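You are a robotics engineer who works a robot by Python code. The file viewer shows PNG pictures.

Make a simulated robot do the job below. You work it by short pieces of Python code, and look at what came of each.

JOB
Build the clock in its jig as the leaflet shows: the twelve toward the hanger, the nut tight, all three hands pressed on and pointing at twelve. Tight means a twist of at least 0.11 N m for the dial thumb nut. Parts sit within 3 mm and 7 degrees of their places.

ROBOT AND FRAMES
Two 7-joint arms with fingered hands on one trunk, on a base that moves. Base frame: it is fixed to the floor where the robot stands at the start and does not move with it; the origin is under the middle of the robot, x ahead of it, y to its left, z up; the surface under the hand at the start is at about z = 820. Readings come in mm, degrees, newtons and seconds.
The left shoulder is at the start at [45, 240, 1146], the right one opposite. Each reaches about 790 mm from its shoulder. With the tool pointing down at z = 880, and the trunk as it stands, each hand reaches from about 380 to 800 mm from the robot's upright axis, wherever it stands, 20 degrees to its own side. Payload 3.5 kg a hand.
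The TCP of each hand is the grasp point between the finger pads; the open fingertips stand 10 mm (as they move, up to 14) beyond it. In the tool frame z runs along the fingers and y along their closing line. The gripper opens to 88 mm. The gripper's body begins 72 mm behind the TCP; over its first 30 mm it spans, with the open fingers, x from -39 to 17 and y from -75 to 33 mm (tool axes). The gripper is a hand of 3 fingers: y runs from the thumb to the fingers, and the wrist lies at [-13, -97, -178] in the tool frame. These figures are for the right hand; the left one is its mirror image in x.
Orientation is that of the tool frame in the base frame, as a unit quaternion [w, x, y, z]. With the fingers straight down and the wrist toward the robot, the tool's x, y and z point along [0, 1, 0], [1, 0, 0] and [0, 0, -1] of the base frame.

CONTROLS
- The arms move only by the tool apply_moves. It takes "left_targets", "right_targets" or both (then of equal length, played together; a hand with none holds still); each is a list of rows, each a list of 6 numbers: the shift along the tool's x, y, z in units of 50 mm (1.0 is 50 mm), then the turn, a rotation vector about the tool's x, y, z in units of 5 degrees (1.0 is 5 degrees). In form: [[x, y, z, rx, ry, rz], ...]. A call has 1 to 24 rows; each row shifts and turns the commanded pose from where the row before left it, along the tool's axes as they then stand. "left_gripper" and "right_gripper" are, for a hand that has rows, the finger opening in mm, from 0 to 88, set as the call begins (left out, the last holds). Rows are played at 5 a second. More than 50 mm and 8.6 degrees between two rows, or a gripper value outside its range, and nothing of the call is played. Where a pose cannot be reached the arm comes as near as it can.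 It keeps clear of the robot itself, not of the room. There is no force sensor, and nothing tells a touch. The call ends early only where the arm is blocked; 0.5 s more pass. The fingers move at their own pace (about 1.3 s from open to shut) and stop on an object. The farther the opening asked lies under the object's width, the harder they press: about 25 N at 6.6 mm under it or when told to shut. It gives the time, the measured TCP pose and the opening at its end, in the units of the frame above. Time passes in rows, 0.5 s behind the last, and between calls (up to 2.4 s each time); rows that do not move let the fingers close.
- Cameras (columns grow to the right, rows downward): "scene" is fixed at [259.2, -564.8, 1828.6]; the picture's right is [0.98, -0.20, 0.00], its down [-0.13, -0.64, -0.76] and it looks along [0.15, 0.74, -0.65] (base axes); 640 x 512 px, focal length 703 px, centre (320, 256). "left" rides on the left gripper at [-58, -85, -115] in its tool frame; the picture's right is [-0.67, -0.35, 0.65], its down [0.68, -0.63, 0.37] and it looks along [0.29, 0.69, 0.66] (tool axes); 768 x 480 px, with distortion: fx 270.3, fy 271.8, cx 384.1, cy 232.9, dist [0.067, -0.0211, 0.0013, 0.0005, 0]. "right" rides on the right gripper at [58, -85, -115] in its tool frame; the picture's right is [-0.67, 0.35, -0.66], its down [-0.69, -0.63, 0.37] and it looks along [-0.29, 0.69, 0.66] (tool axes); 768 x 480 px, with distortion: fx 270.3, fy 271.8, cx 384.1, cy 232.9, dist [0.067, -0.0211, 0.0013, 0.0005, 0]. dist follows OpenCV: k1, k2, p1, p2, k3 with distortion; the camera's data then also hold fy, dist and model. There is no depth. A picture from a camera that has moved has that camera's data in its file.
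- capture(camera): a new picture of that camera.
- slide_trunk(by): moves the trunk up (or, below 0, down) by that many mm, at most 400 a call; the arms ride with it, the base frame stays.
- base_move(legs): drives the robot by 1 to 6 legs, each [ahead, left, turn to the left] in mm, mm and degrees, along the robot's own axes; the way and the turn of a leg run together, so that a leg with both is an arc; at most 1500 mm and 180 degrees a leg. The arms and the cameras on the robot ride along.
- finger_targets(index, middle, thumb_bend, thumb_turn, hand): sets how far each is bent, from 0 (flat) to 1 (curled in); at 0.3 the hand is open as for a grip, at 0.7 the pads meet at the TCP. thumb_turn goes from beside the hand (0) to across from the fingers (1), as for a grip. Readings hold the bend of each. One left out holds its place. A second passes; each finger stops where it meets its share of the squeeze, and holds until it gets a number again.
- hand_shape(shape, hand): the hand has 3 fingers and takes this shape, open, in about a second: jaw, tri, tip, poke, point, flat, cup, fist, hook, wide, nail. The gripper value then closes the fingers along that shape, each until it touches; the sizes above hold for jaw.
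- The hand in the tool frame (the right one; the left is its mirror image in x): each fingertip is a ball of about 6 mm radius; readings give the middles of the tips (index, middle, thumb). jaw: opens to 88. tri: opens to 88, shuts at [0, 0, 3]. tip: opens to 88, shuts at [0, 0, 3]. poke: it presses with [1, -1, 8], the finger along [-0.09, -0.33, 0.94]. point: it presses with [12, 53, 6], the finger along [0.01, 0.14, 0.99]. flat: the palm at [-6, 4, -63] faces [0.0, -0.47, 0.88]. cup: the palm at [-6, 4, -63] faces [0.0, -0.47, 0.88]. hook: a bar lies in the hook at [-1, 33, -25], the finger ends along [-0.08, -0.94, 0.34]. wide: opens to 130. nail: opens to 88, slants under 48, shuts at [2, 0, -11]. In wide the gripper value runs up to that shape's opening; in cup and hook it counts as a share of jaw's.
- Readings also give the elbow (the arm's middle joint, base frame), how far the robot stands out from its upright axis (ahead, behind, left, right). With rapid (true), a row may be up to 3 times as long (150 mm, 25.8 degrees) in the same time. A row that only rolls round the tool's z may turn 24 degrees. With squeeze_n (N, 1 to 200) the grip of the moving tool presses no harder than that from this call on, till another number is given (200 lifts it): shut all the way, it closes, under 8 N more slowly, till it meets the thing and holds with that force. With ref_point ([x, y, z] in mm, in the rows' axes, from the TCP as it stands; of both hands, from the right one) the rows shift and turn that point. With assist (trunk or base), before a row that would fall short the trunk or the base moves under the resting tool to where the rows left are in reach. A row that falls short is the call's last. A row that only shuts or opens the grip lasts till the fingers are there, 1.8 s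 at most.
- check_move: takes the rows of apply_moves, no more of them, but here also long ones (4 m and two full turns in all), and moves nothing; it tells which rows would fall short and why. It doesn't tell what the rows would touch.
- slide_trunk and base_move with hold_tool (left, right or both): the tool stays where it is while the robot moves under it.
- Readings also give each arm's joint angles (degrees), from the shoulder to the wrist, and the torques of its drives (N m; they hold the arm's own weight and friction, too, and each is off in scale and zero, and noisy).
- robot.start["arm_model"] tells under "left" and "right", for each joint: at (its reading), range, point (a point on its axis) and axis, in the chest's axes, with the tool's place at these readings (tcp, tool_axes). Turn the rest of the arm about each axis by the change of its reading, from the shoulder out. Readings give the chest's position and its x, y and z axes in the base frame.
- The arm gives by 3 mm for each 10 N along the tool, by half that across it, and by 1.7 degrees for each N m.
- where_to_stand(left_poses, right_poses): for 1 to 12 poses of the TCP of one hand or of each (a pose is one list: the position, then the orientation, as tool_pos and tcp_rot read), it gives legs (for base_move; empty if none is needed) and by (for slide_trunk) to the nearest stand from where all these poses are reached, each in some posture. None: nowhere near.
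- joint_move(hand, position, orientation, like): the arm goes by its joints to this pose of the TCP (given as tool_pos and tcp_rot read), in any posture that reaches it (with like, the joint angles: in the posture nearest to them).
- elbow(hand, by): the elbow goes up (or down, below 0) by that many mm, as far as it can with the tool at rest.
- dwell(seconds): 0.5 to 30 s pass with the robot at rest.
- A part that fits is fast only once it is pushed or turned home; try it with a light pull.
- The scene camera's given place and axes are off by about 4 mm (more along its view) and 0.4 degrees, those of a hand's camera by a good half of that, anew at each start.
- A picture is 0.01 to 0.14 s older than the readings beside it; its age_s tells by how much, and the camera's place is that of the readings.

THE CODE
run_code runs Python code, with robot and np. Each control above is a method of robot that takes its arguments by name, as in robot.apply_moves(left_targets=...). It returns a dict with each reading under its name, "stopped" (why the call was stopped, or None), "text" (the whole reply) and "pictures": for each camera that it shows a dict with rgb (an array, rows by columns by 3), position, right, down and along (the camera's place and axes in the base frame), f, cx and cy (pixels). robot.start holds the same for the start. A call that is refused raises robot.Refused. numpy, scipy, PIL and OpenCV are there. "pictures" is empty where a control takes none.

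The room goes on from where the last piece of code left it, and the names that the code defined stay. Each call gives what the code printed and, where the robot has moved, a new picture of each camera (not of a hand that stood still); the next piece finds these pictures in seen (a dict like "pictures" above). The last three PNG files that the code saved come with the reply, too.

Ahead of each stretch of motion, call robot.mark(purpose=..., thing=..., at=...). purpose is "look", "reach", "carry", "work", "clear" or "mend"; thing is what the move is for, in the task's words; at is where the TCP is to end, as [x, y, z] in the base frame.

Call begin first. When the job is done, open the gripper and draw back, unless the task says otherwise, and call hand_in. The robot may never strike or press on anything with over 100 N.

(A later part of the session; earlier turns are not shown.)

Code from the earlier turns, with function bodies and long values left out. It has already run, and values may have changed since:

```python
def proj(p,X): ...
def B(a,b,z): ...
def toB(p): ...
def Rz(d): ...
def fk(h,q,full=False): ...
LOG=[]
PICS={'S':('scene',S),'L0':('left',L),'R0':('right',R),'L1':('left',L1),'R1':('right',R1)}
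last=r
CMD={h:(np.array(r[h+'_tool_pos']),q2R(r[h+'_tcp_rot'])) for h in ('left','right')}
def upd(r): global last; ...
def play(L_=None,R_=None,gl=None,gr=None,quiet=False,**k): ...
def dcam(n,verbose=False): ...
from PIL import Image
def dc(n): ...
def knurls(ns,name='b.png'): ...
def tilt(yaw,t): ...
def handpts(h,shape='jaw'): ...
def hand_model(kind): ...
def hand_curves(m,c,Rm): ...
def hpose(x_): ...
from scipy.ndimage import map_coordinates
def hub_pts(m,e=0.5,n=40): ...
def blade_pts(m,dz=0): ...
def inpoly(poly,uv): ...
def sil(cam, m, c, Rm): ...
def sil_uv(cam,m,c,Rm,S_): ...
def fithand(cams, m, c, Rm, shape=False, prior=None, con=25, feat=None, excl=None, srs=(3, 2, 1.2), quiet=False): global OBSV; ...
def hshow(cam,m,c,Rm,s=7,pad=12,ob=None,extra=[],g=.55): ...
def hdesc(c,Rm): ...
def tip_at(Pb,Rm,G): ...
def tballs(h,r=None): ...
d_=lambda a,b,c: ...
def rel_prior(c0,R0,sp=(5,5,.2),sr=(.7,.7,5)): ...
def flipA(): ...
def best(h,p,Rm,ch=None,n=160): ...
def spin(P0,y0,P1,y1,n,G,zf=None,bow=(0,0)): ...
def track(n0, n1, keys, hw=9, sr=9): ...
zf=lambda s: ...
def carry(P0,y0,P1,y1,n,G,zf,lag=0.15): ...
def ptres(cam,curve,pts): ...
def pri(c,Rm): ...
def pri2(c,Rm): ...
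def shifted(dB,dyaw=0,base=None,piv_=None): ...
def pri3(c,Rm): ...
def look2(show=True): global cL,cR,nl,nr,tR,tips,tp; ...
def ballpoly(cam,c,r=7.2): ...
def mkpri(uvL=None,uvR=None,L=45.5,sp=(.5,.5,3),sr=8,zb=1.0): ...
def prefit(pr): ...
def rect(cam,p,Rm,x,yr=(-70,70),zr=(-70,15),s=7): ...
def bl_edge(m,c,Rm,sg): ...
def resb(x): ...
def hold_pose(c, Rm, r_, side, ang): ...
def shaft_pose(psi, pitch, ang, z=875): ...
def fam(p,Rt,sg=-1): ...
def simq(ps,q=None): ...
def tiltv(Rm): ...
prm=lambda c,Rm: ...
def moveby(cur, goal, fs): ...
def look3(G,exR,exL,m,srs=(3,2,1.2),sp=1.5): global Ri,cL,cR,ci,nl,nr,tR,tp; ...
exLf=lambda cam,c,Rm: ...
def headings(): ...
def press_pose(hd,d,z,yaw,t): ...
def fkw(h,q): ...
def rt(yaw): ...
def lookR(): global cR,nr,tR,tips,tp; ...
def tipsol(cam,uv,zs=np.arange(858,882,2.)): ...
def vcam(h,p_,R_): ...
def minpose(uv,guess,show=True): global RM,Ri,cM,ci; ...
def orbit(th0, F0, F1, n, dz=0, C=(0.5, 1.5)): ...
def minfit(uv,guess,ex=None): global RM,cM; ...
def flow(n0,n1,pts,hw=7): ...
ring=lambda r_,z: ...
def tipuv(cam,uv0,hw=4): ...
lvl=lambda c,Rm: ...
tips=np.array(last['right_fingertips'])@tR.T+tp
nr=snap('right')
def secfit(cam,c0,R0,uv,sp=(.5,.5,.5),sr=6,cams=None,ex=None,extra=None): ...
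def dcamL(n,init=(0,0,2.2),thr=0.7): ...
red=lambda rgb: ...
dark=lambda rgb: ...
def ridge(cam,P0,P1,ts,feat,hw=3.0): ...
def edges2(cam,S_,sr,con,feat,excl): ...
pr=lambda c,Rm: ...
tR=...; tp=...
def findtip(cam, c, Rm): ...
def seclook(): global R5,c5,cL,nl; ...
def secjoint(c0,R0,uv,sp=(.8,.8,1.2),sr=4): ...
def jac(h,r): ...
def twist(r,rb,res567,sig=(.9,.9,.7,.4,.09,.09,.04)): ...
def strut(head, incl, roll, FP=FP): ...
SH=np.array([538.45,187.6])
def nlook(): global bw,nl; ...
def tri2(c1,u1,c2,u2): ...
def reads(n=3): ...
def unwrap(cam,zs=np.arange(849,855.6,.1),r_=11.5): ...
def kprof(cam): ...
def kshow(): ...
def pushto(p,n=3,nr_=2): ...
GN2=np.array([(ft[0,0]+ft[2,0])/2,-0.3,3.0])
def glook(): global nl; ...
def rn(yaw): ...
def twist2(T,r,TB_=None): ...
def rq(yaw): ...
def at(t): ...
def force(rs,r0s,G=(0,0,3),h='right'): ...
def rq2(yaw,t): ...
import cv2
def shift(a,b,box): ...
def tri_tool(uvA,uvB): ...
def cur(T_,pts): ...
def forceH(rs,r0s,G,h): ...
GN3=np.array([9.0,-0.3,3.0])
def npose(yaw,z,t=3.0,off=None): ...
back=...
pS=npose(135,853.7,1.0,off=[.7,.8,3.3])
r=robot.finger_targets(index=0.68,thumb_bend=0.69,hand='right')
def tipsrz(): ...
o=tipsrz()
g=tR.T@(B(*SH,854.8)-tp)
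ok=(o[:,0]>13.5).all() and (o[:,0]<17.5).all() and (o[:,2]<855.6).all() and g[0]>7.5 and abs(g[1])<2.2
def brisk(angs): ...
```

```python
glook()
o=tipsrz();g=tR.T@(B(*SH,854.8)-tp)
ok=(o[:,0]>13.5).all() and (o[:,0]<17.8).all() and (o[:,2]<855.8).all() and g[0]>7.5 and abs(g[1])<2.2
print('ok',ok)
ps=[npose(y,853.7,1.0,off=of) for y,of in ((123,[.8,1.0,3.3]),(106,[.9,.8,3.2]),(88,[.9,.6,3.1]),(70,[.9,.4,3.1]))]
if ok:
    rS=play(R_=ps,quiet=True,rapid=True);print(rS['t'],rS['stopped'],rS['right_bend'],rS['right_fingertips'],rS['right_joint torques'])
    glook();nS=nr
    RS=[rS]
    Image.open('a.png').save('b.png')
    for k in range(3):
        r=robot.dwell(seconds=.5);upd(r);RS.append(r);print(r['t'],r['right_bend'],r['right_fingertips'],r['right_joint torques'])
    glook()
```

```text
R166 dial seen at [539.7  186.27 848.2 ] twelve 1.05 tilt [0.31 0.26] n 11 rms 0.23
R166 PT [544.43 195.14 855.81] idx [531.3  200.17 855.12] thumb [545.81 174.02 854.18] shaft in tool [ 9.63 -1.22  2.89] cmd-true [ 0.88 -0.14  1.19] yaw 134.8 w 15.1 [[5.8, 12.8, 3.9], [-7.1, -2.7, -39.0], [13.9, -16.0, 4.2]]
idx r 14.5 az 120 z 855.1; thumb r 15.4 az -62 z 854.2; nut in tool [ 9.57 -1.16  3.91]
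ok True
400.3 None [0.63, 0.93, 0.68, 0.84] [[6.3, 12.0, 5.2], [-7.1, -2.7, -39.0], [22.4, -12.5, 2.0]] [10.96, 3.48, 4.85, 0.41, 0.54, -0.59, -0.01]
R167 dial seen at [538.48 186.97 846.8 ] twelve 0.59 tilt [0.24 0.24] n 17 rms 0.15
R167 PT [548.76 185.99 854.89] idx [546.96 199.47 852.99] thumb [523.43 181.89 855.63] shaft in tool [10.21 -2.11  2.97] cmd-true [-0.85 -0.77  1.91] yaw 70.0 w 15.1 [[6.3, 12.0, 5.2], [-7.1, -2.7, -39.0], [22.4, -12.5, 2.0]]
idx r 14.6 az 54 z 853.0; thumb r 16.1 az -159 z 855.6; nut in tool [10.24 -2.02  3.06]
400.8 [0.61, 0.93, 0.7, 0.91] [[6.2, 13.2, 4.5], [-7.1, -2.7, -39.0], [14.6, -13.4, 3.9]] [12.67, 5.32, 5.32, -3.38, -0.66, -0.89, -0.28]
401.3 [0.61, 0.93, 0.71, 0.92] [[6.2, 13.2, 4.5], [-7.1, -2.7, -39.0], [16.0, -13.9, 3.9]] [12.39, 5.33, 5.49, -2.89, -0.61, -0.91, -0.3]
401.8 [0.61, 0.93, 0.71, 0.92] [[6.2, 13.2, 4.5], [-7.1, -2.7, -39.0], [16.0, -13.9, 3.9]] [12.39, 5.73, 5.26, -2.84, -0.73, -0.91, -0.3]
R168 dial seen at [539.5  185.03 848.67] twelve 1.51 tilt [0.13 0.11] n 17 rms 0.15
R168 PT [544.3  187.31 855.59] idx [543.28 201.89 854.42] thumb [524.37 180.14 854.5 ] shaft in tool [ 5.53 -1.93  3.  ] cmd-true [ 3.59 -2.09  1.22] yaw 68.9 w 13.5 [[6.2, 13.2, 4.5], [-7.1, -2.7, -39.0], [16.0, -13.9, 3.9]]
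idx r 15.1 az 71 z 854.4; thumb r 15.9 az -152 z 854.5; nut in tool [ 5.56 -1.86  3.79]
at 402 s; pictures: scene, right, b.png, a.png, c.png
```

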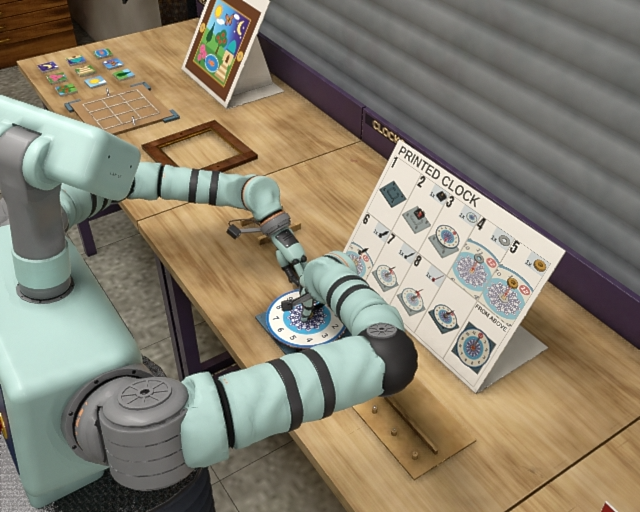

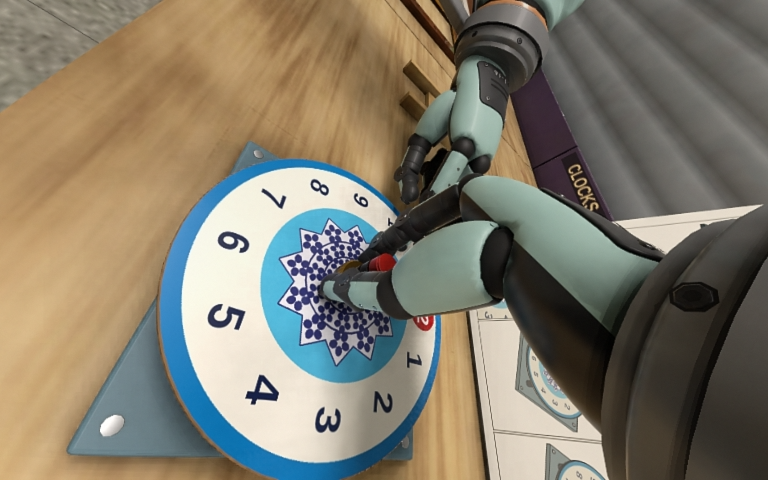

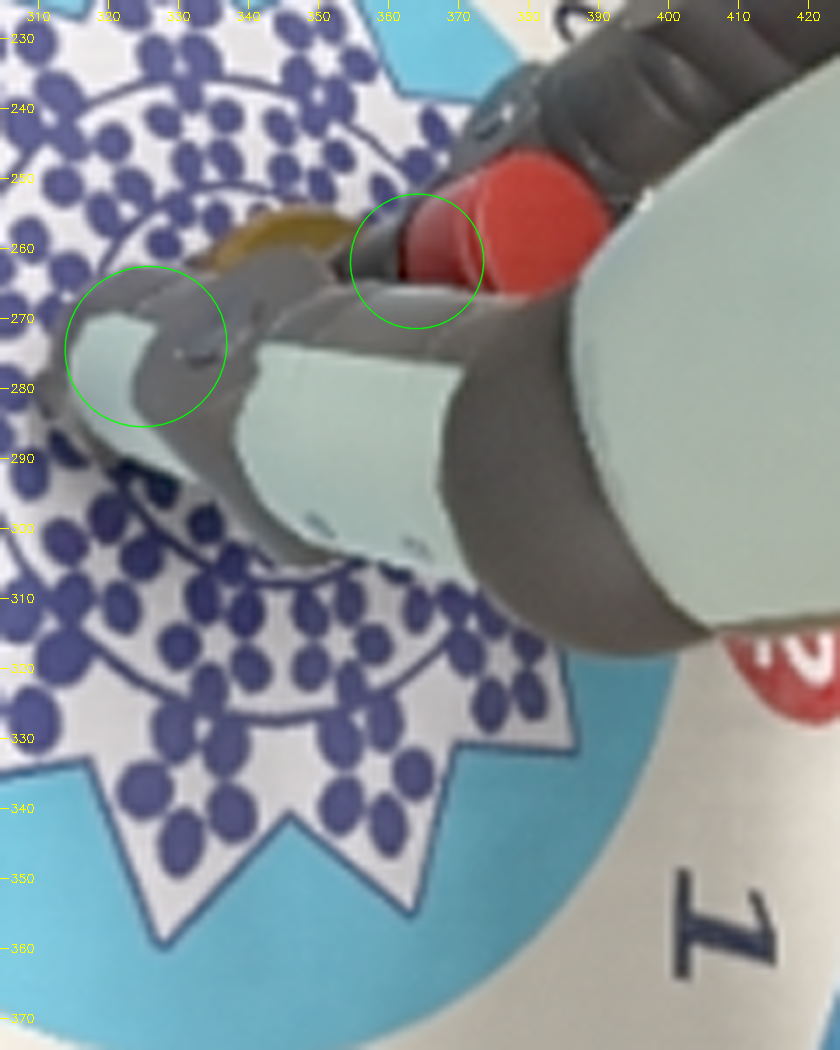

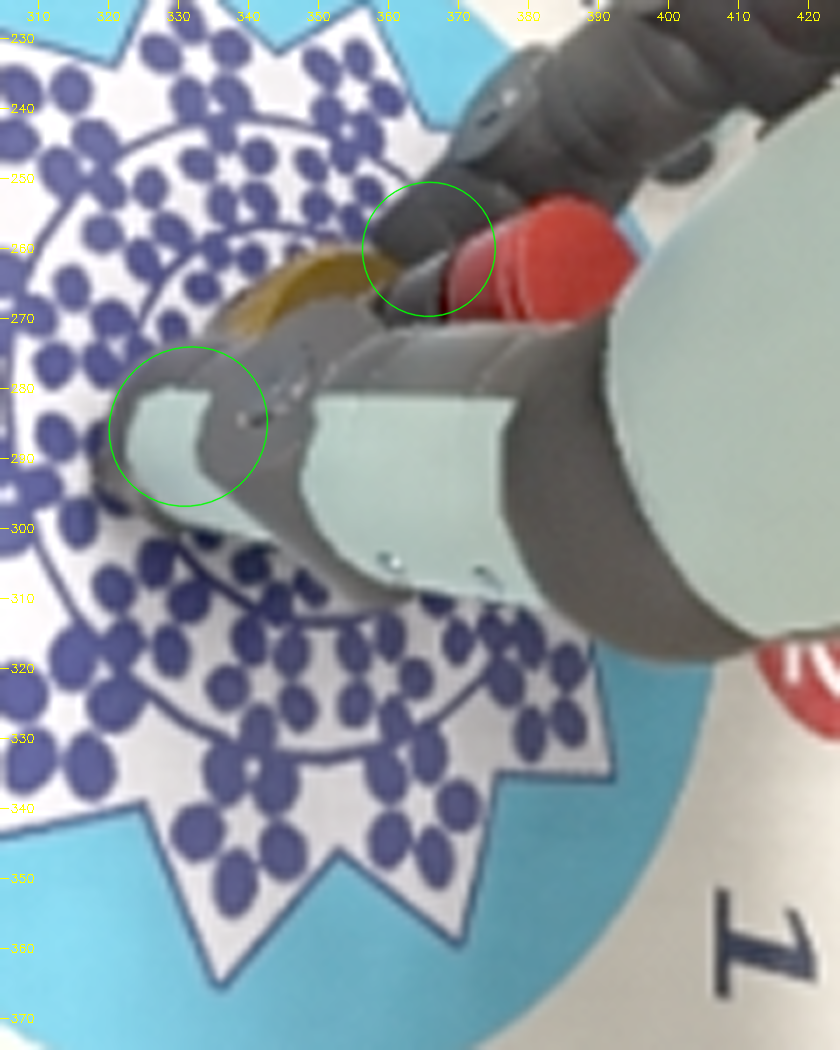

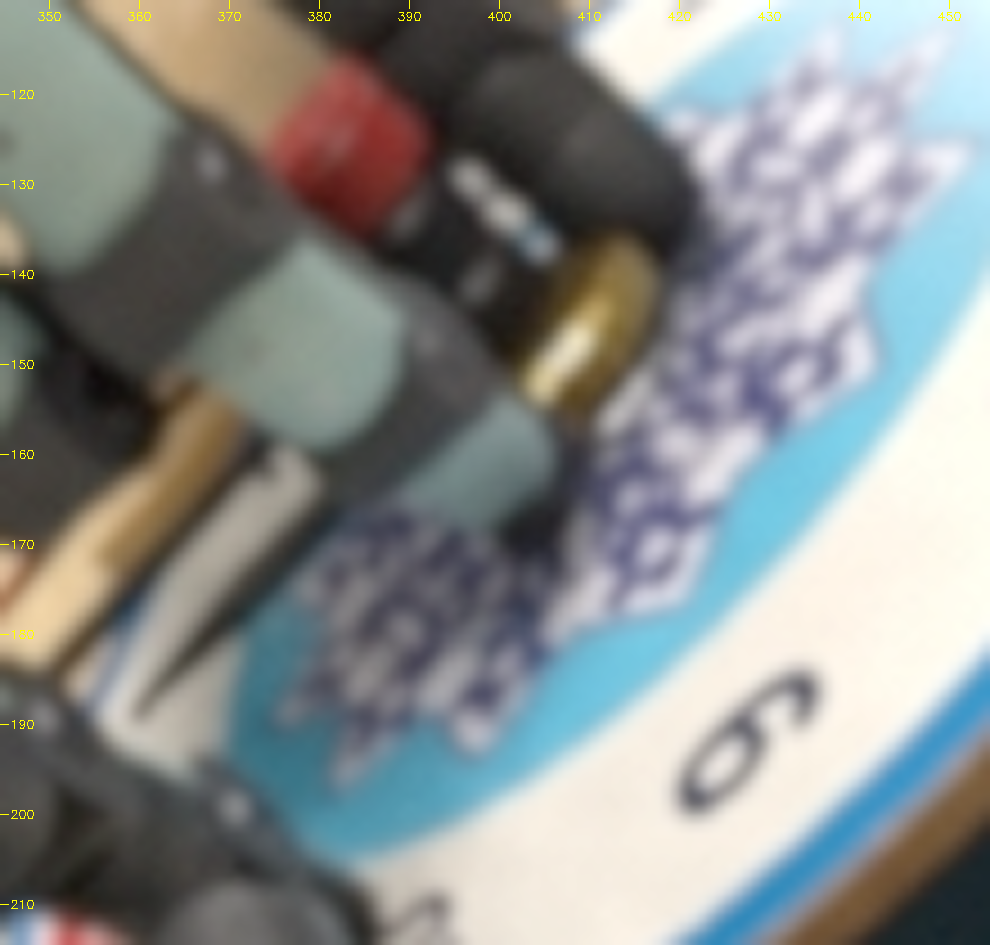

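```python
import io,contextlib
def quiet(f,*a,**k):
    with contextlib.redirect_stdout(io.StringIO()): return f(*a,**k)
def unw(c,azs,pts):
    P_=np.array([[B(SH[0]+r_*np.cos(np.radians(a)),SH[1]+r_*np.sin(np.radians(a)),z) for a in azs] for r_,z in pts]).reshape(-1,3);uv=proj(c,P_)
    rgb=c['rgb'].astype(float);return np.stack([map_coordinates(rgb[...,k],[uv[:,1],uv[:,0]],order=3) for k in range(3)],1).reshape(len(pts),len(azs),3)
azs=np.arange(-200,-30,.25)
prof=[(r_,854.9) for r_ in np.arange(7,11.5,.15)]+[(11.5,z) for z in np.arange(854.9,848.5,-.15)]
def strips(ns,name):
    ims=[]
    for n in ns:
        c=quiet(dcam,n);U=unw(c,azs,prof);U=(255*(np.clip(U,0,255)/255)**.75).astype(np.uint8)
        U=cv2.resize(U,None,fx=2.2,fy=2,interpolation=cv2.INTER_CUBIC).copy()
        for k in range(-15,0):
            x=int((6.95+k*360/26-azs[0])/.25*2.2);cv2.line(U,(x,0),(x,14),(0,255,0),1);cv2.line(U,(x,U.shape[0]-10),(x,U.shape[0]),(0,255,0),1)
        cv2.putText(U,n,(5,30),0,.7,(255,0,0),2);ims.append(U)
    Image.fromarray(np.vstack(ims)).save(name)
strips(['R154','R155','R160','R161','R162','R163','R164','R165'],'a.png')
print([(k,) for k in PICS if k[0]=='R' and k[1:].isdigit() and int(k[1:])>143])
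```

```text
[('R144',), ('R145',), ('R146',), ('R147',), ('R148',), ('R149',), ('R150',), ('R151',), ('R152',), ('R153',), ('R154',), ('R155',), ('R156',), ('R157',), ('R158',), ('R159',), ('R160',), ('R161',), ('R162',), ('R163',), ('R164',), ('R165',), ('R166',), ('R167',), ('R168',)]
at 402 s; pictures: a.png
```

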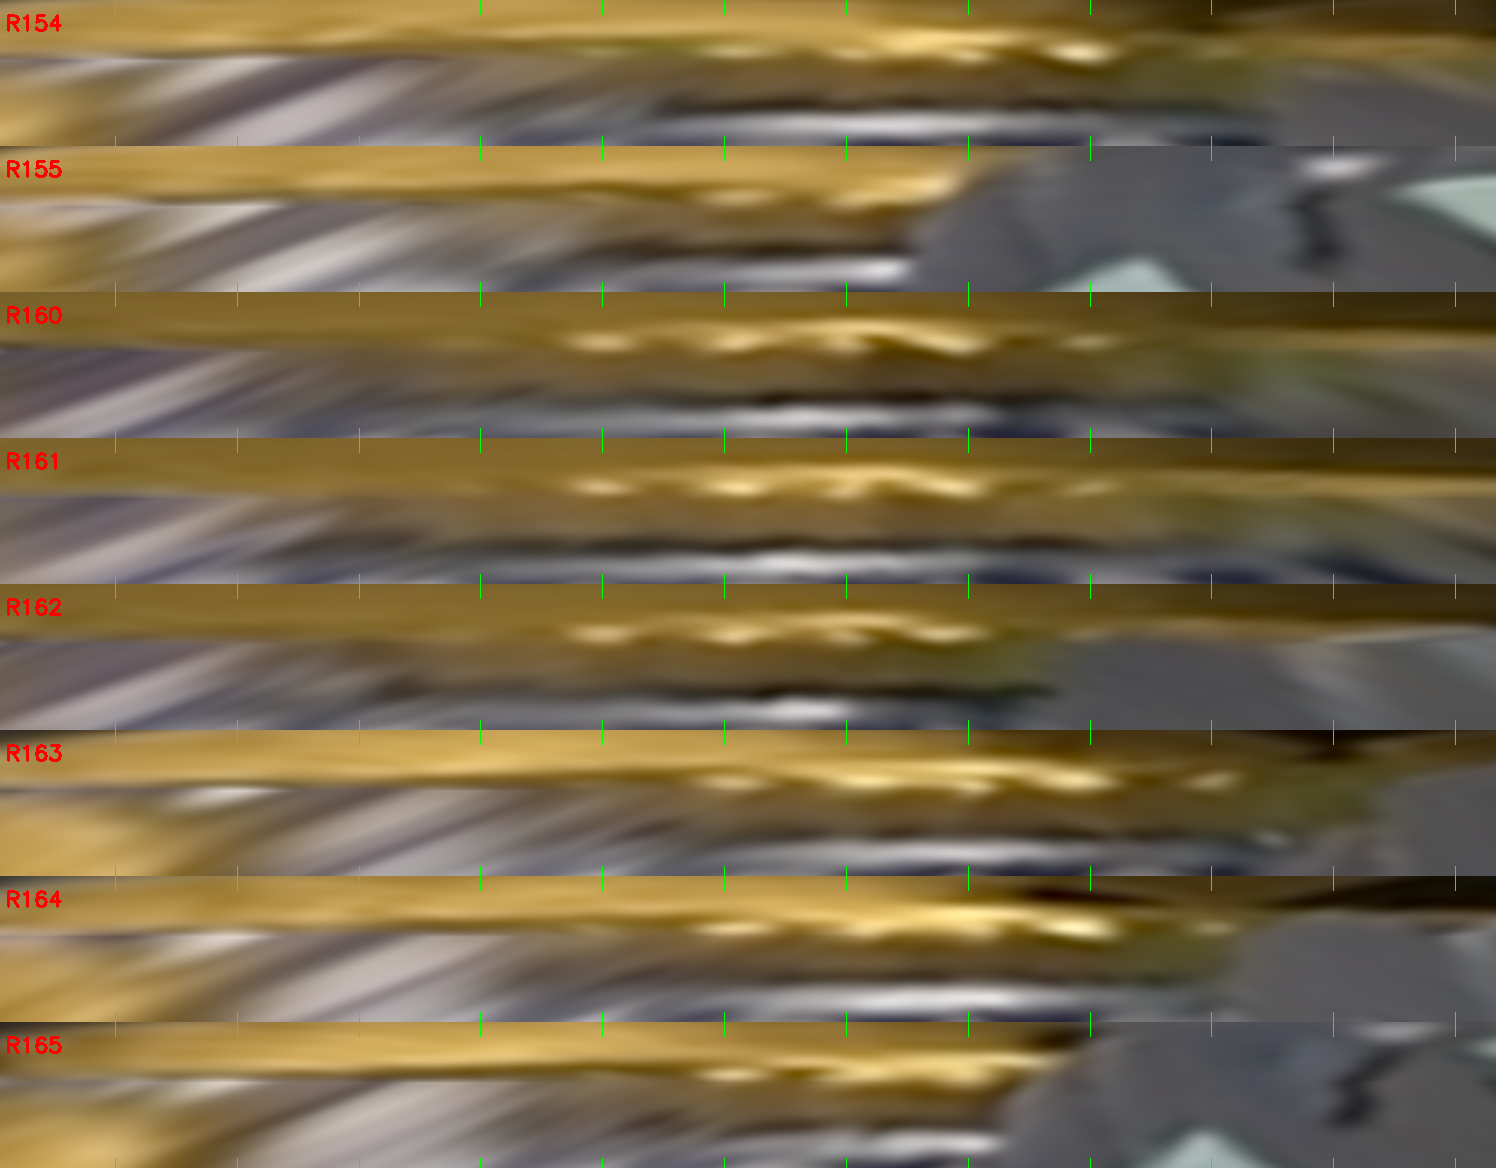

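```python
r=robot.finger_targets(index=0.56,thumb_bend=0.52,hand='right');upd(r)
print(r['t'],r['right_bend'],r['right_fingertips'],r['right_joint torques'])
r=robot.dwell(seconds=.5);upd(r);rU=r
print(r['t'],r['right_bend'],r['right_fingertips'],r['right_joint torques'])
glook();Image.open('a.png').save('b.png')
azs=np.arange(-230,-60,.25)
strips(['R161','R164',nr],'a.png')
```

```text
403.0 [0.57, 0.93, 0.39, 0.97] [[7.1, 16.4, 6.3], [-7.1, -2.7, -39.0], [10.0, -42.0, 2.2]] [11.37, 3.52, 5.38, -0.5, 0.05, -0.61, 0.0]
403.5 [0.56, 0.93, 0.46, 0.94] [[6.2, 19.7, 5.8], [-7.1, -2.7, -39.0], [7.5, -34.6, 2.4]] [13.04, 2.68, 6.19, -0.97, 0.12, -0.14, 0.01]
R169 dial seen at [538.95 185.09 848.32] twelve 1.40 tilt [0.1  0.38] n 13 rms 0.14
R169 PT [546.21 185.22 854.8 ] idx [547.45 205.9  852.59] thumb [526.87 155.56 854.5 ] shaft in tool [ 8.07 -0.63  3.04] cmd-true [1.69 0.02 2.  ] yaw 69.1 w 37.9 [[6.2, 19.7, 5.8], [-7.1, -2.7, -39.0], [7.5, -34.6, 2.4]]
idx r 20.4 az 64 z 852.6; thumb r 34.1 az -110 z 854.5; nut in tool [ 8.1  -0.54  3.04]
at 403 s; pictures: scene, right, left, c.png, b.png, a.png
```

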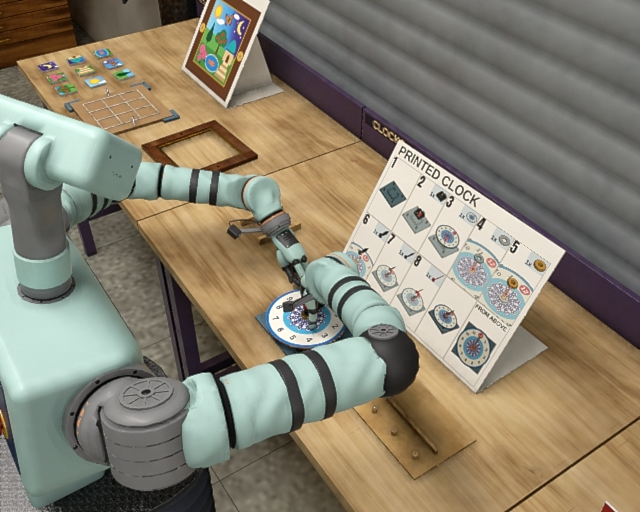

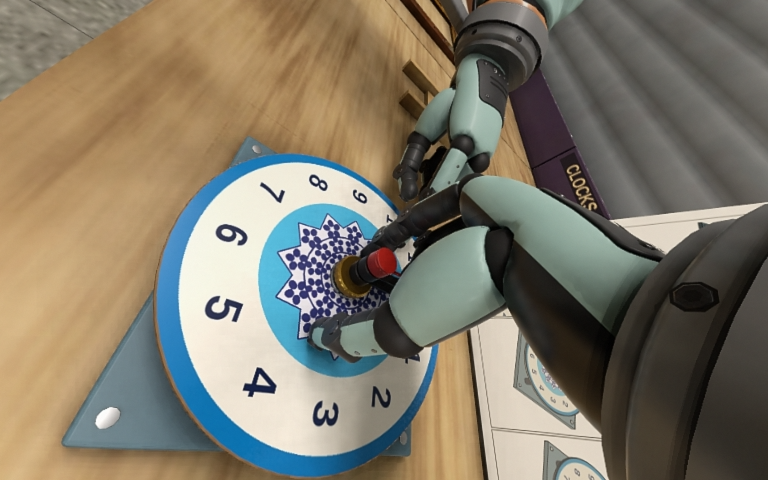

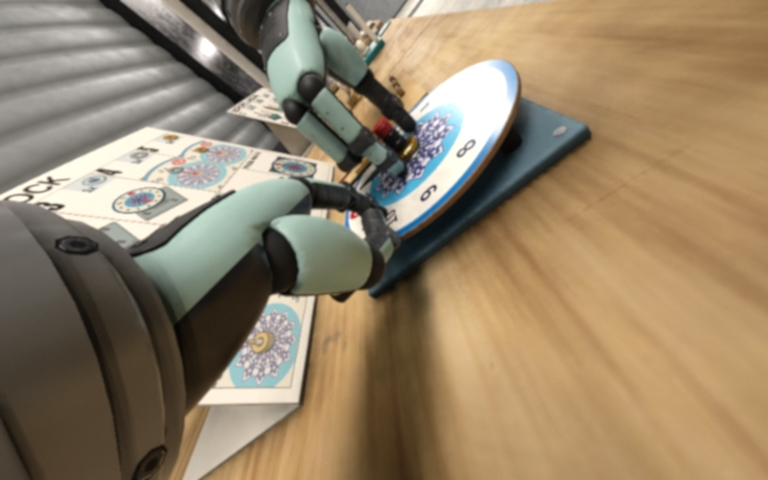

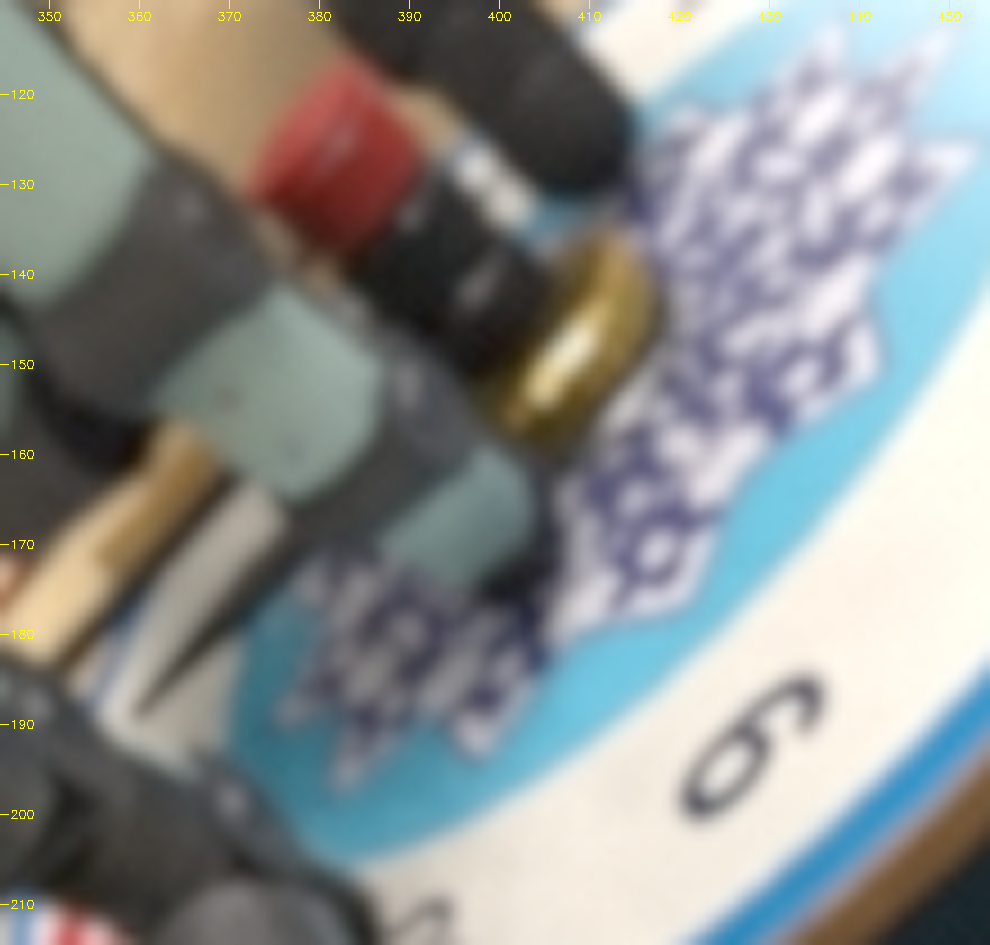

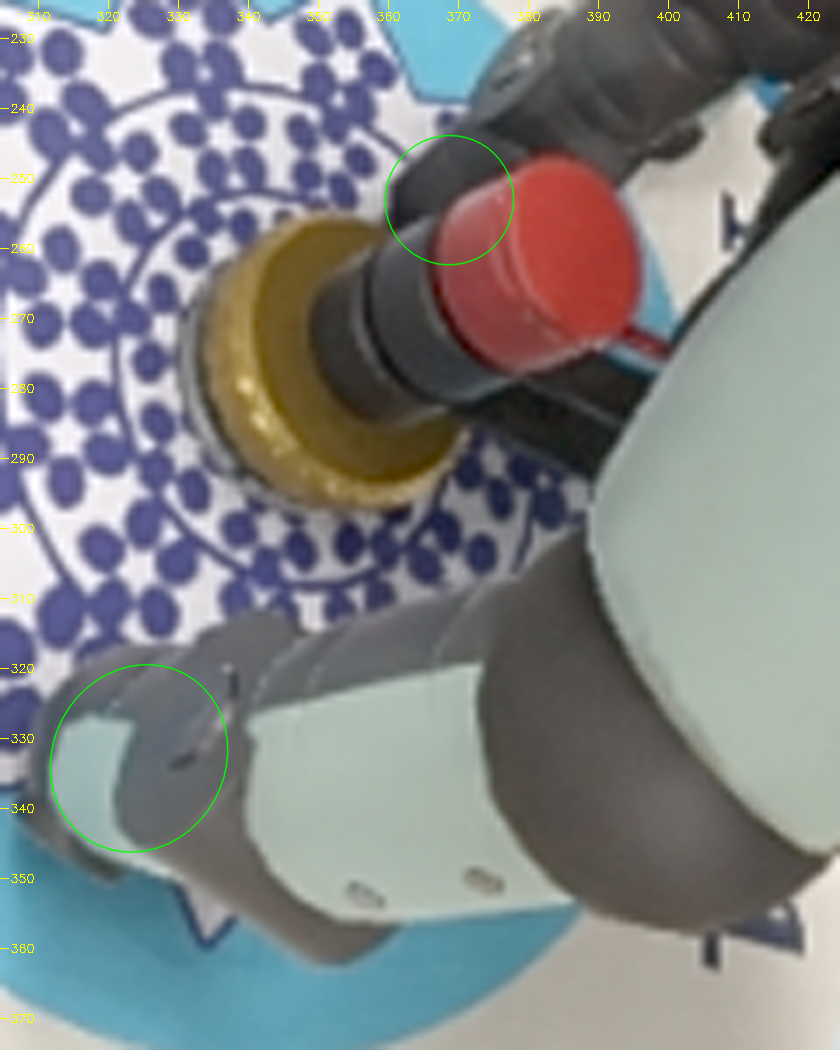

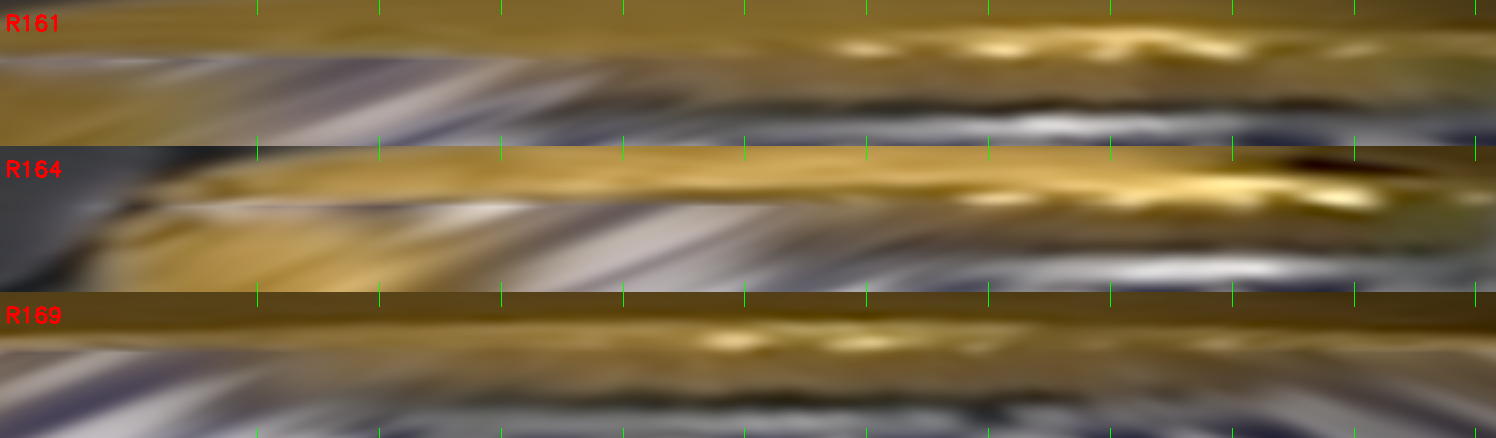

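```python
def wfit(rs,T0,G,lab='',sig=(.9,.9,.7,.45,.18,.18,.03)):
    r=rs[-1];Rm,Jv,Jw,pp=jac('right',r);off_=Rm@np.array(G)/1000;Jv=Jv+np.cross(Jw,off_);dt=np.mean([x['right_joint torques'] for x in rs],0)-T0
    sig=np.array(sig);A_=np.c_[Jv,Jw]/sig[:,None];A_=np.vstack([A_,np.c_[np.zeros((2,3)),np.eye(2)/.06,np.zeros(2)]]);y_=np.r_[dt/sig,0,0]
    x_=np.linalg.lstsq(A_,y_,rcond=None)[0];C=np.linalg.inv(A_.T@A_)
    print(lab,'dtau',dt.round(2),'F',toB(x_[:3]).round(1),'twist cw %.3f +- %.3f'%(-x_[5],np.sqrt(C[5,5])),'chi',np.round((A_@x_-y_),1))
# gravity model of the right arm fitted on unloaded readings
def feats(r):
    q=np.array(r['right_joint angles']);p,Rm,pts_,axs=fk('right',q,True);Cx=np.array(r['chest axes']).T;g=Cx.T@np.array([0,0,1.])
    cols=[]
    def col(P,upto):
        v=np.cross(axs,(P-pts_)/1000)@g;v[upto:]=0;return v
    cols.append(col(pts_[3],3));cols.append(col(pts_[5],4));cols.append(col(pts_[6],6));cols.append(col(pts_[6],7)*0+col(p,7))
    for k in range(3): cols.append(np.cross(axs,Rm[:,k])@g)
    cols.append(col(pts_[2],2));cols.append(col(pts_[4],4))
    return np.array(cols).T
free=[r for r in LOG if 'right_tool_pos' in r and r['right_tool_pos'][2]>875 and r['t']>5]
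print(len(free))
X=np.array([feats(r) for r in free]);Y=np.array([r['right_joint torques'] for r in free])
Q=np.array([r['right_joint angles'] for r in free])
# direction of each joint's last move
allr=[r for r in LOG if 'right_joint angles' in r];sg=np.zeros(7);SG={};qp=np.array(allr[0]['right_joint angles'])
for r in allr:
    q=np.array(r['right_joint angles']);d=q-qp;m=abs(d)>.25;sg=np.where(m,np.sign(d),sg);qp=np.where(m,q,qp);SG[id(r)]=sg.copy()
S_=np.array([SG[id(r)] for r in free]);GM=[]
for j in range(7):
    A_=np.c_[X[:,j,:],np.ones(len(free)),S_[:,j]];w=np.linalg.lstsq(np.vstack([A_,1e-3*np.eye(A_.shape[1])]),np.r_[Y[:,j],np.zeros(A_.shape[1])],rcond=None)[0];GM.append(w)
    print(j+1,'rms %.3f'%np.std(A_@w-Y[:,j]),'friction %.3f'%w[-1])
GM=np.array(GM)
def grav(r,fr=1.):
    f=feats(r);return (f*GM[:,:-2]).sum(1)+GM[:,-2]+fr*GM[:,-1]*SG[id(r)]
for lab,ts,G in (('free125',(378.8,379.3,379.8),GN2),('sq1',(381.7,382.2,382.7),GN2),('roll1',(383.7,384.2,384.7),GN2),('sq2',(386.0,386.5),GN2),('roll2',(388.1,388.6,389.1),GN2),('sq3',(398.9,),GN3),('brisk',(400.3,),(10.2,-2,3)),('after',(400.8,401.3,401.8),(5.5,-1.9,3)),('open',(403.5,),GN3),
   ('nail24',(185.4,),(0,-1,-9)),('nail20a',(195.3,),(1.3,-.4,-9)),('nail20b',(196.2,),(1.3,-.4,-9)),('nail20c',(197.4,),(1.3,-.4,-9)),('tri',(205.9,),(1,.6,5)),('n8a',(169.3,),(2,-1,-9)),('n8b',(175.1,),(2,-1,-9)),('n8c',(181.2,),(2,-1,-9)),('n8early',(116.7,),(2,-1,-9)),('n8early',(124.0,),(2,-1,-9)),('n8early',(131.5,),(2,-1,-9))):
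    rs=[at(t) for t in ts];wfit(rs,grav(rs[-1]),G,lab)
```

```text
75
1 rms 0.374 friction 0.094
2 rms 0.698 friction -0.268
3 rms 0.365 friction 0.052
4 rms 0.404 friction 0.076
5 rms 0.108 friction -0.039
6 rms 0.204 friction 0.012
7 rms 0.049 friction 0.008
free125 dtau [ 0.2  -0.08  0.15  0.06 -0.05 -0.07  0.02] F [-0.2 -0.5  0.4] twist cw 0.009 +- 0.067 chi [-0.2  0.3 -0.2 -0.2  0.3  0.1 -0.  -0.1 -0.1]
sq1 dtau [-1.   -1.36 -0.37  1.07  0.3  -0.09  0.13] F [-3.3  0.4 -1.1] twist cw 0.038 +- 0.067 chi [-0.1 -0.1 -0.2 -0.5  0.4 -0.1 -0.  -0.  -0.1]
roll1 dtau [ 0.43 -0.97  0.35  0.37  0.25  0.25  0.07] F [-0.5  1.4  0.4] twist cw 0.049 +- 0.066 chi [-0.2  0.2  0.   0.   0.1  0.1 -0.  -0.  -0. ]
sq2 dtau [-1.44 -0.43 -1.04  0.32 -0.07 -0.16  0.04] F [-1.5  0.1 -2.7] twist cw 0.038 +- 0.067 chi [ 0.  -0.3  0.1 -0.3  0.1 -0.1  0.   0.  -0. ]
roll2 dtau [ 0.41  1.09  0.32 -0.93 -0.38  0.19 -0.08] F [ 2.8  0.  -0.2] twist cw 0.026 +- 0.069 chi [ 0.1 -0.1 -0.  -0.  -0.  -0.   0.   0.   0. ]
sq3 dtau [-2.43  1.29 -1.34 -0.17 -0.59 -0.34  0.02] F [-0.4 -1.7 -4.1] twist cw 0.055 +- 0.069 chi [ 0.4 -0.9  0.  -0.9  0.1 -0.3  0.   0.1 -0. ]
brisk dtau [-3.13 -0.05 -2.61  1.42  0.49 -0.65 -0.07] F [-4.5 -3.2 -3.1] twist cw -0.063 +- 0.064 chi [ 0.5 -0.7  0.2  0.1 -0.5 -0.6  0.1  0.1  0.1]
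after dtau [-1.58  1.92 -2.11 -2.03 -0.63 -0.96 -0.35] F [ 4.  -2.5 -4.7] twist cw -0.173 +- 0.063 chi [ 0.1  0.1 -0.1  0.3 -0.4  0.   0.  -0.   0.1]
open dtau [-1.03 -0.84 -1.28  0.03  0.08 -0.2  -0.03] F [-0.2  0.7 -3.3] twist cw -0.018 +- 0.064 chi [-0.3  0.2  0.2  0.3 -0.4  0.   0.  -0.   0. ]
nail24 dtau [ 0.62 -4.82  0.88  2.16  0.37  1.34  0.17] F [-3.2  7.2 -0.5] twist cw -0.007 +- 0.064 chi [-0.5  0.5  0.4  0.1 -0.1  0.2 -0.  -0.1 -0. ]
nail20a dtau [-1.08 -2.23 -0.67  1.07  0.43  0.79  0.07] F [-1.6  3.9 -3.3] twist cw -0.012 +- 0.063 chi [-0.1 -0.3  0.2 -0.1  0.  -0.2 -0.   0.   0. ]
nail20b dtau [-0.83 -3.07  0.51  0.64  0.2   0.79  0.15] F [-0.4  5.3 -2.8] twist cw 0.051 +- 0.065 chi [ 0.3  0.6 -0.5  0.3 -0.1  0.3  0.  -0.1 -0. ]
nail20c dtau [-2.55  0.67 -2.67 -0.84  0.61 -0.2  -0.08] F [ 0.4 -2.7 -6. ] twist cw 0.045 +- 0.066 chi [-0.3  0.4  0.2  0.1 -0.1  0.1 -0.  -0.  -0. ]
tri dtau [-7.05 -2.67 -5.32 -0.47  1.65  0.91 -0.15] F [  0.1   1.7 -17.5] twist cw -0.068 +- 0.071 chi [-0.   0.9 -0.   0.3 -0.1  0.4 -0.  -0.1 -0.1]
n8a dtau [ 0.51 -0.7   0.   -0.09 -0.24  0.   -0.  ] F [ 1.2  1.3 -0.1] twist cw -0.059 +- 0.071 chi [-0.1  0.6  0.4  0.1  0.1  0.3 -0.  -0.  -0.1]
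n8b dtau [ 0.48  0.01  0.02 -0.   -0.11 -0.03  0.04] F [0.2 0.2 0.6] twist cw 0.032 +- 0.068 chi [-0.2  0.1  0.3 -0.1  0.1  0.  -0.   0.  -0. ]
n8c dtau [ 0.94 -1.34  0.61  0.3  -0.4   0.55  0.08] F [ 1.8  5.  -0.9] twist cw -0.061 +- 0.067 chi [-0.3 -0.2  0.5 -0.3  0.1 -0.1 -0.   0.  -0. ]
n8early dtau [ 0.01 -1.5  -0.45 -0.46 -0.23  0.09  0.06] F [ 1.9  1.4 -0.8] twist cw 0.015 +- 0.083 chi [ 0.2  1.7  0.8  0.6  0.7  0.4  0.  -0.2 -0.2]
n8early dtau [-0.71 -1.16 -0.41 -0.31 -0.02  0.4   0.  ] F [ 2.5  2.9 -2.4] twist cw -0.100 +- 0.083 chi [ 0.7  0.8  0.2 -0.   0.5  0.1  0.  -0.  -0.1]
n8early dtau [-0.33 -1.26  0.06 -0.74 -0.02  0.1   0.02] F [ 1.8  1.4 -2. ] twist cw -0.024 +- 0.082 chi [ 0.1  1.4 -0.3  0.7  0.   0.5  0.  -0.1 -0.1]
at 403 s; pictures: none, as the robot has not moved
```

```python
robot.mark(purpose='mend',thing='dial thumb nut',at=[float(x) for x in npose(110,855.5,1.0,off=[.9,.7,3.0])[0]])
ps=[npose(y,z,1.0,off=[.9,.6,3.0]) for y,z in ((72,856),(79,857),(87,857.2),(95,857.2),(103,857.2),(110,857),(113,856.6),(111.5,856),(110,855.5))]
play(R_=ps,quiet=True)
print(last['t'],last['right_bend'],last['right_fingertips'],last['right_joint torques'])
TB2,rB2=reads(3);print(TB2,last['right_bend'],last['right_fingertips'])
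glook();nK1=nr;Image.open('a.png').save('b.png')
azs=np.arange(-200,-30,.25);strips(['R154','R161',nr],'a.png')
```

```text
406.0 [0.56, 0.93, 0.45, 0.92] [[4.6, 20.4, 4.2], [-7.1, -2.7, -39.0], [11.2, -32.9, 3.5]] [14.84, 2.21, 7.46, -0.21, 0.42, 0.01, 0.04]
[[14.84  2.21  7.46 -0.21  0.42  0.01  0.04]
 [14.81  3.24  7.19  0.34  0.38  0.06  0.1 ]
 [14.95  3.26  7.09  0.32  0.38  0.05  0.1 ]] [0.56, 0.93, 0.45, 0.92] [[4.6, 20.4, 4.2], [-7.1, -2.7, -39.0], [11.2, -32.9, 3.5]]
R170 dial seen at [537.44 186.37 848.62] twelve 1.08 tilt [0.37 0.73] n 13 rms 0.25
R170 PT [546.82 191.32 856.38] idx [535.69 209.05 855.74] thumb [547.22 156.6  854.76] shaft in tool [ 9.16 -0.81  2.88] cmd-true [0.9  0.29 2.13] yaw 109.5 w 39.6 [[4.6, 20.4, 4.2], [-7.1, -2.7, -39.0], [11.2, -32.9, 3.5]]
idx r 21.6 az 97 z 855.7; thumb r 32.2 az -74 z 854.8; nut in tool [ 9.15 -0.76  4.46]
at 407 s; pictures: scene, right, left, c.png, b.png, a.png
```

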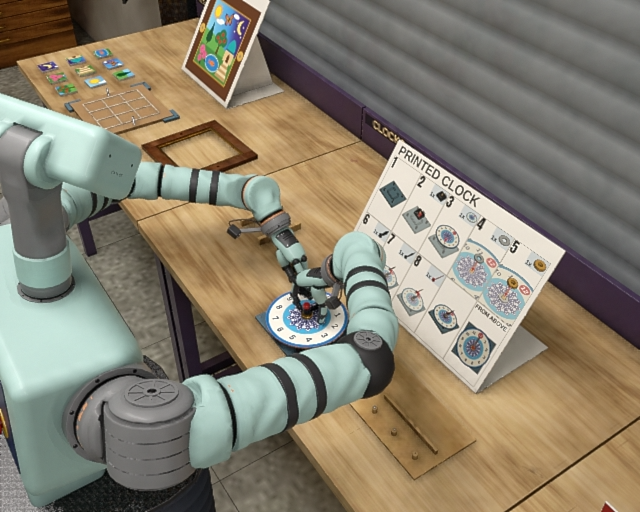

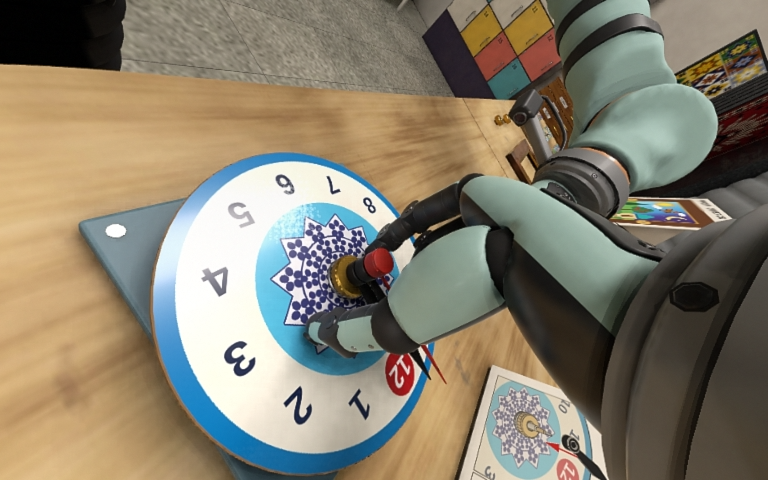

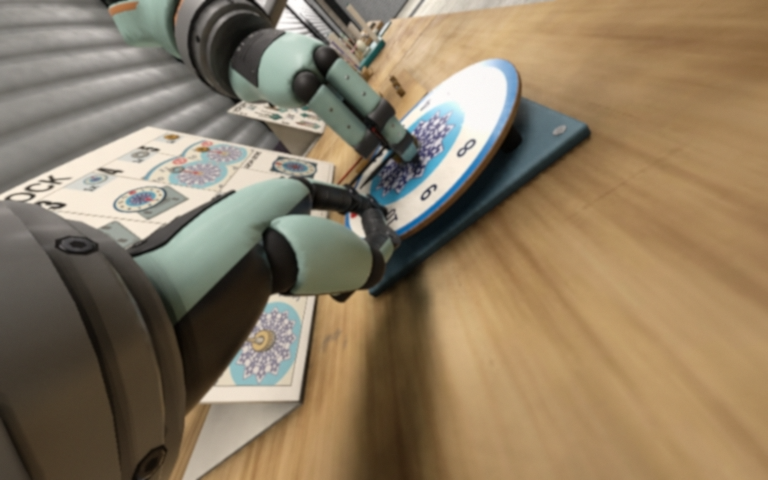

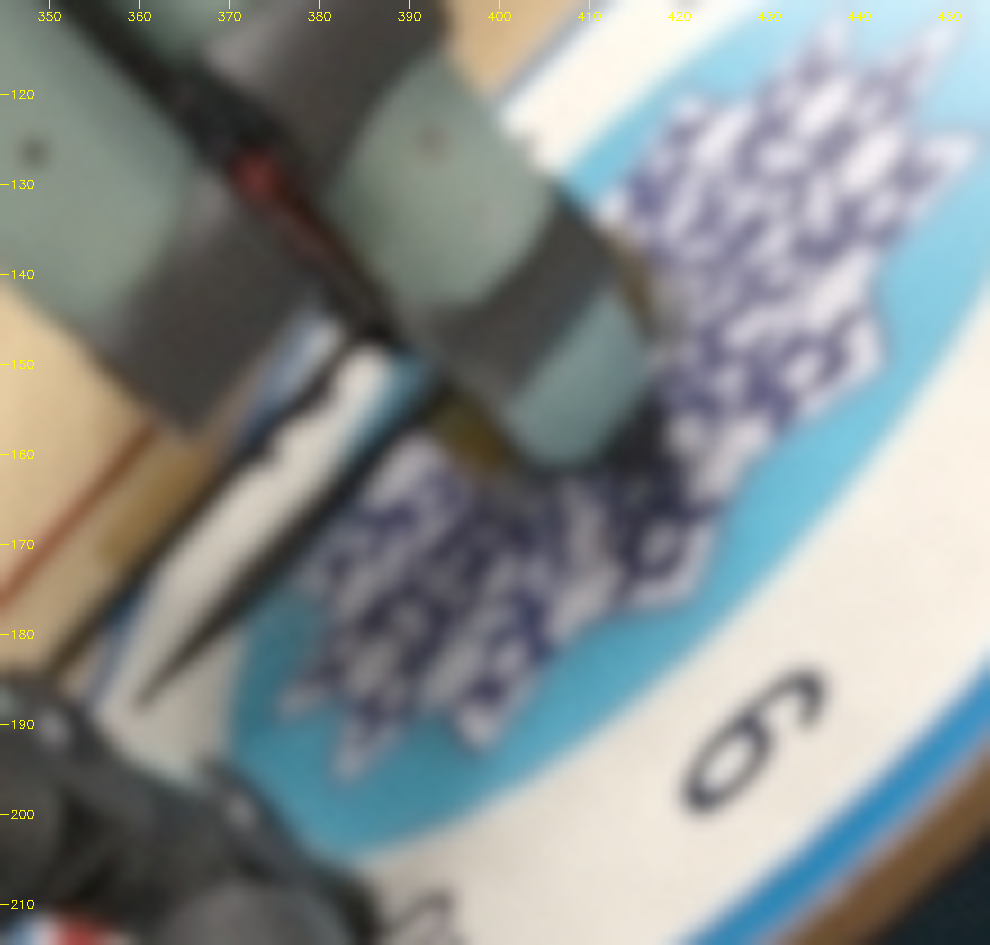

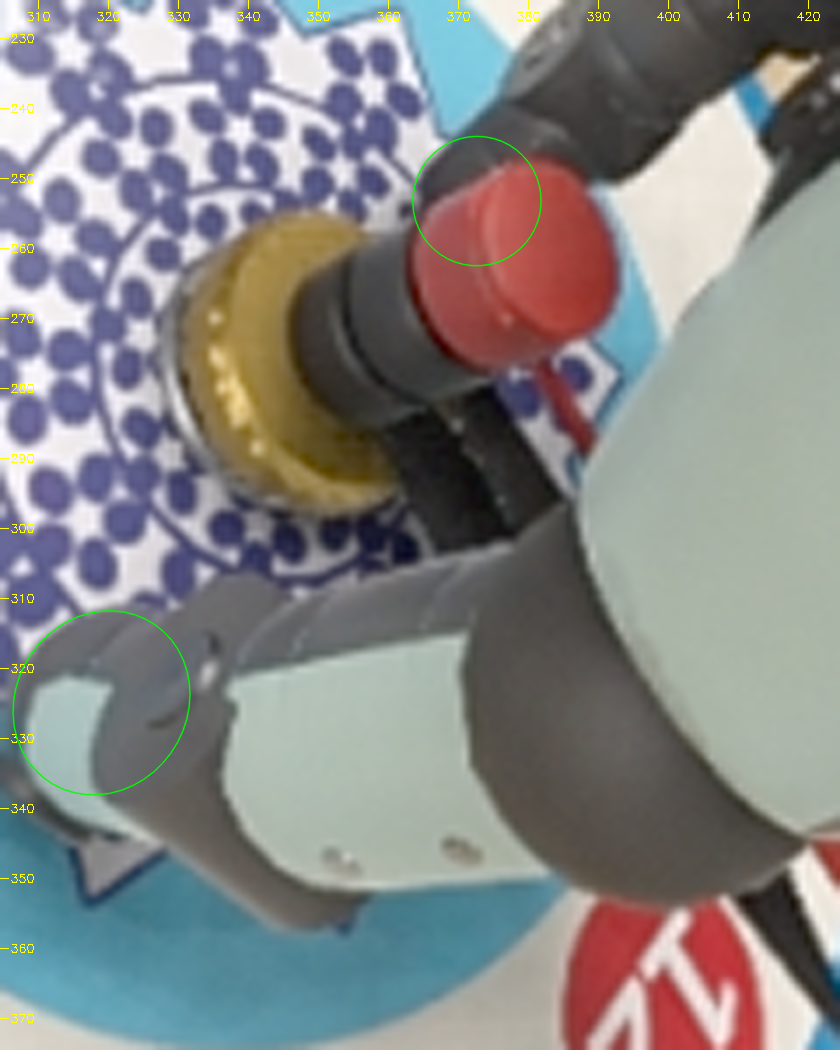

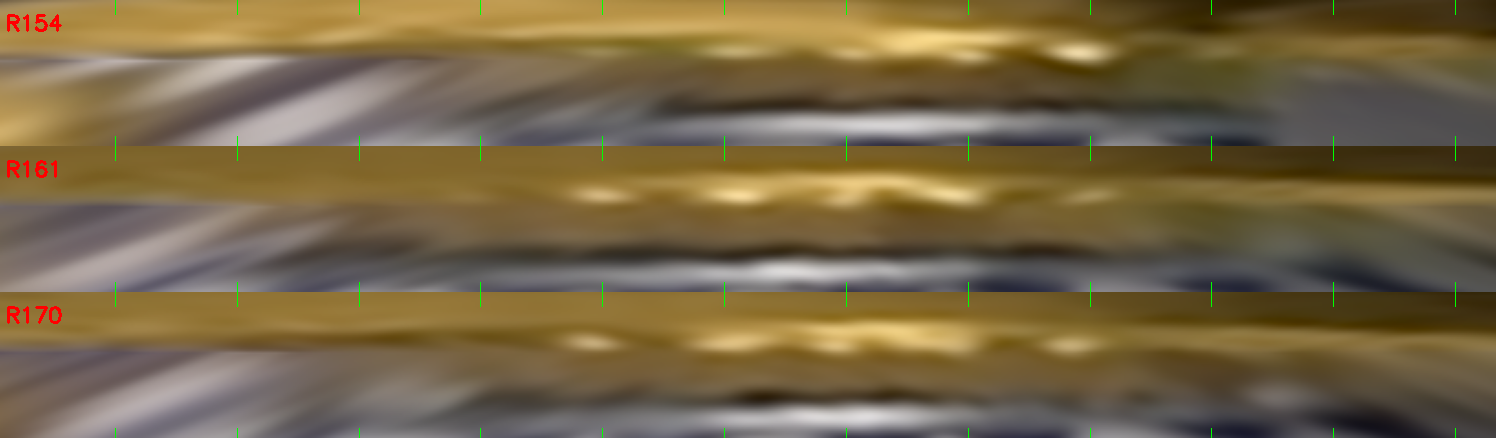

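```python
of=[.9,.3,3.0]
robot.mark(purpose='work',thing='dial thumb nut',at=[float(x) for x in npose(92,854.5,2.0,off=of)[0]])
play(R_=[npose(109,854.5,2.0,off=of)],quiet=True)
r=robot.finger_targets(index=0.70,thumb_bend=0.69,hand='right');upd(r)
print(r['t'],r['right_bend'],r['right_fingertips'],r['right_joint torques'])
r=robot.dwell(seconds=.5);upd(r)
print(r['t'],r['right_bend'],r['right_fingertips'],r['right_joint torques'])
wfit([r],grav(r),GN3,'squeezed');wfit([r],TB2.mean(0),GN3,'vs local')
glook()
```

```text
409.1 [0.63, 0.93, 0.58, 0.98] [[5.0, 9.9, 5.9], [-7.1, -2.7, -39.0], [5.1, -18.8, 2.2]] [13.13, 6.71, 6.0, -1.14, -0.33, -0.89, 0.0]
409.6 [0.62, 0.93, 0.59, 0.98] [[5.3, 11.5, 4.7], [-7.1, -2.7, -39.0], [4.9, -17.5, 1.7]] [13.8, 5.96, 6.03, -0.84, -0.27, -0.77, -0.02]
Traceback (most recent call last):
  File "code359", line 8, in <module>
    wfit([r],grav(r),GN3,'squeezed');wfit([r],TB2.mean(0),GN3,'vs local')
             ~~~~^^^
  File "code357", line 30, in grav
    f=feats(r);return (f*GM[:,:-2]).sum(1)+GM[:,-2]+fr*GM[:,-1]*SG[id(r)]
                                                                ~~^^^^^^^
KeyError: 140398185145024
at 410 s; pictures: scene, right
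```

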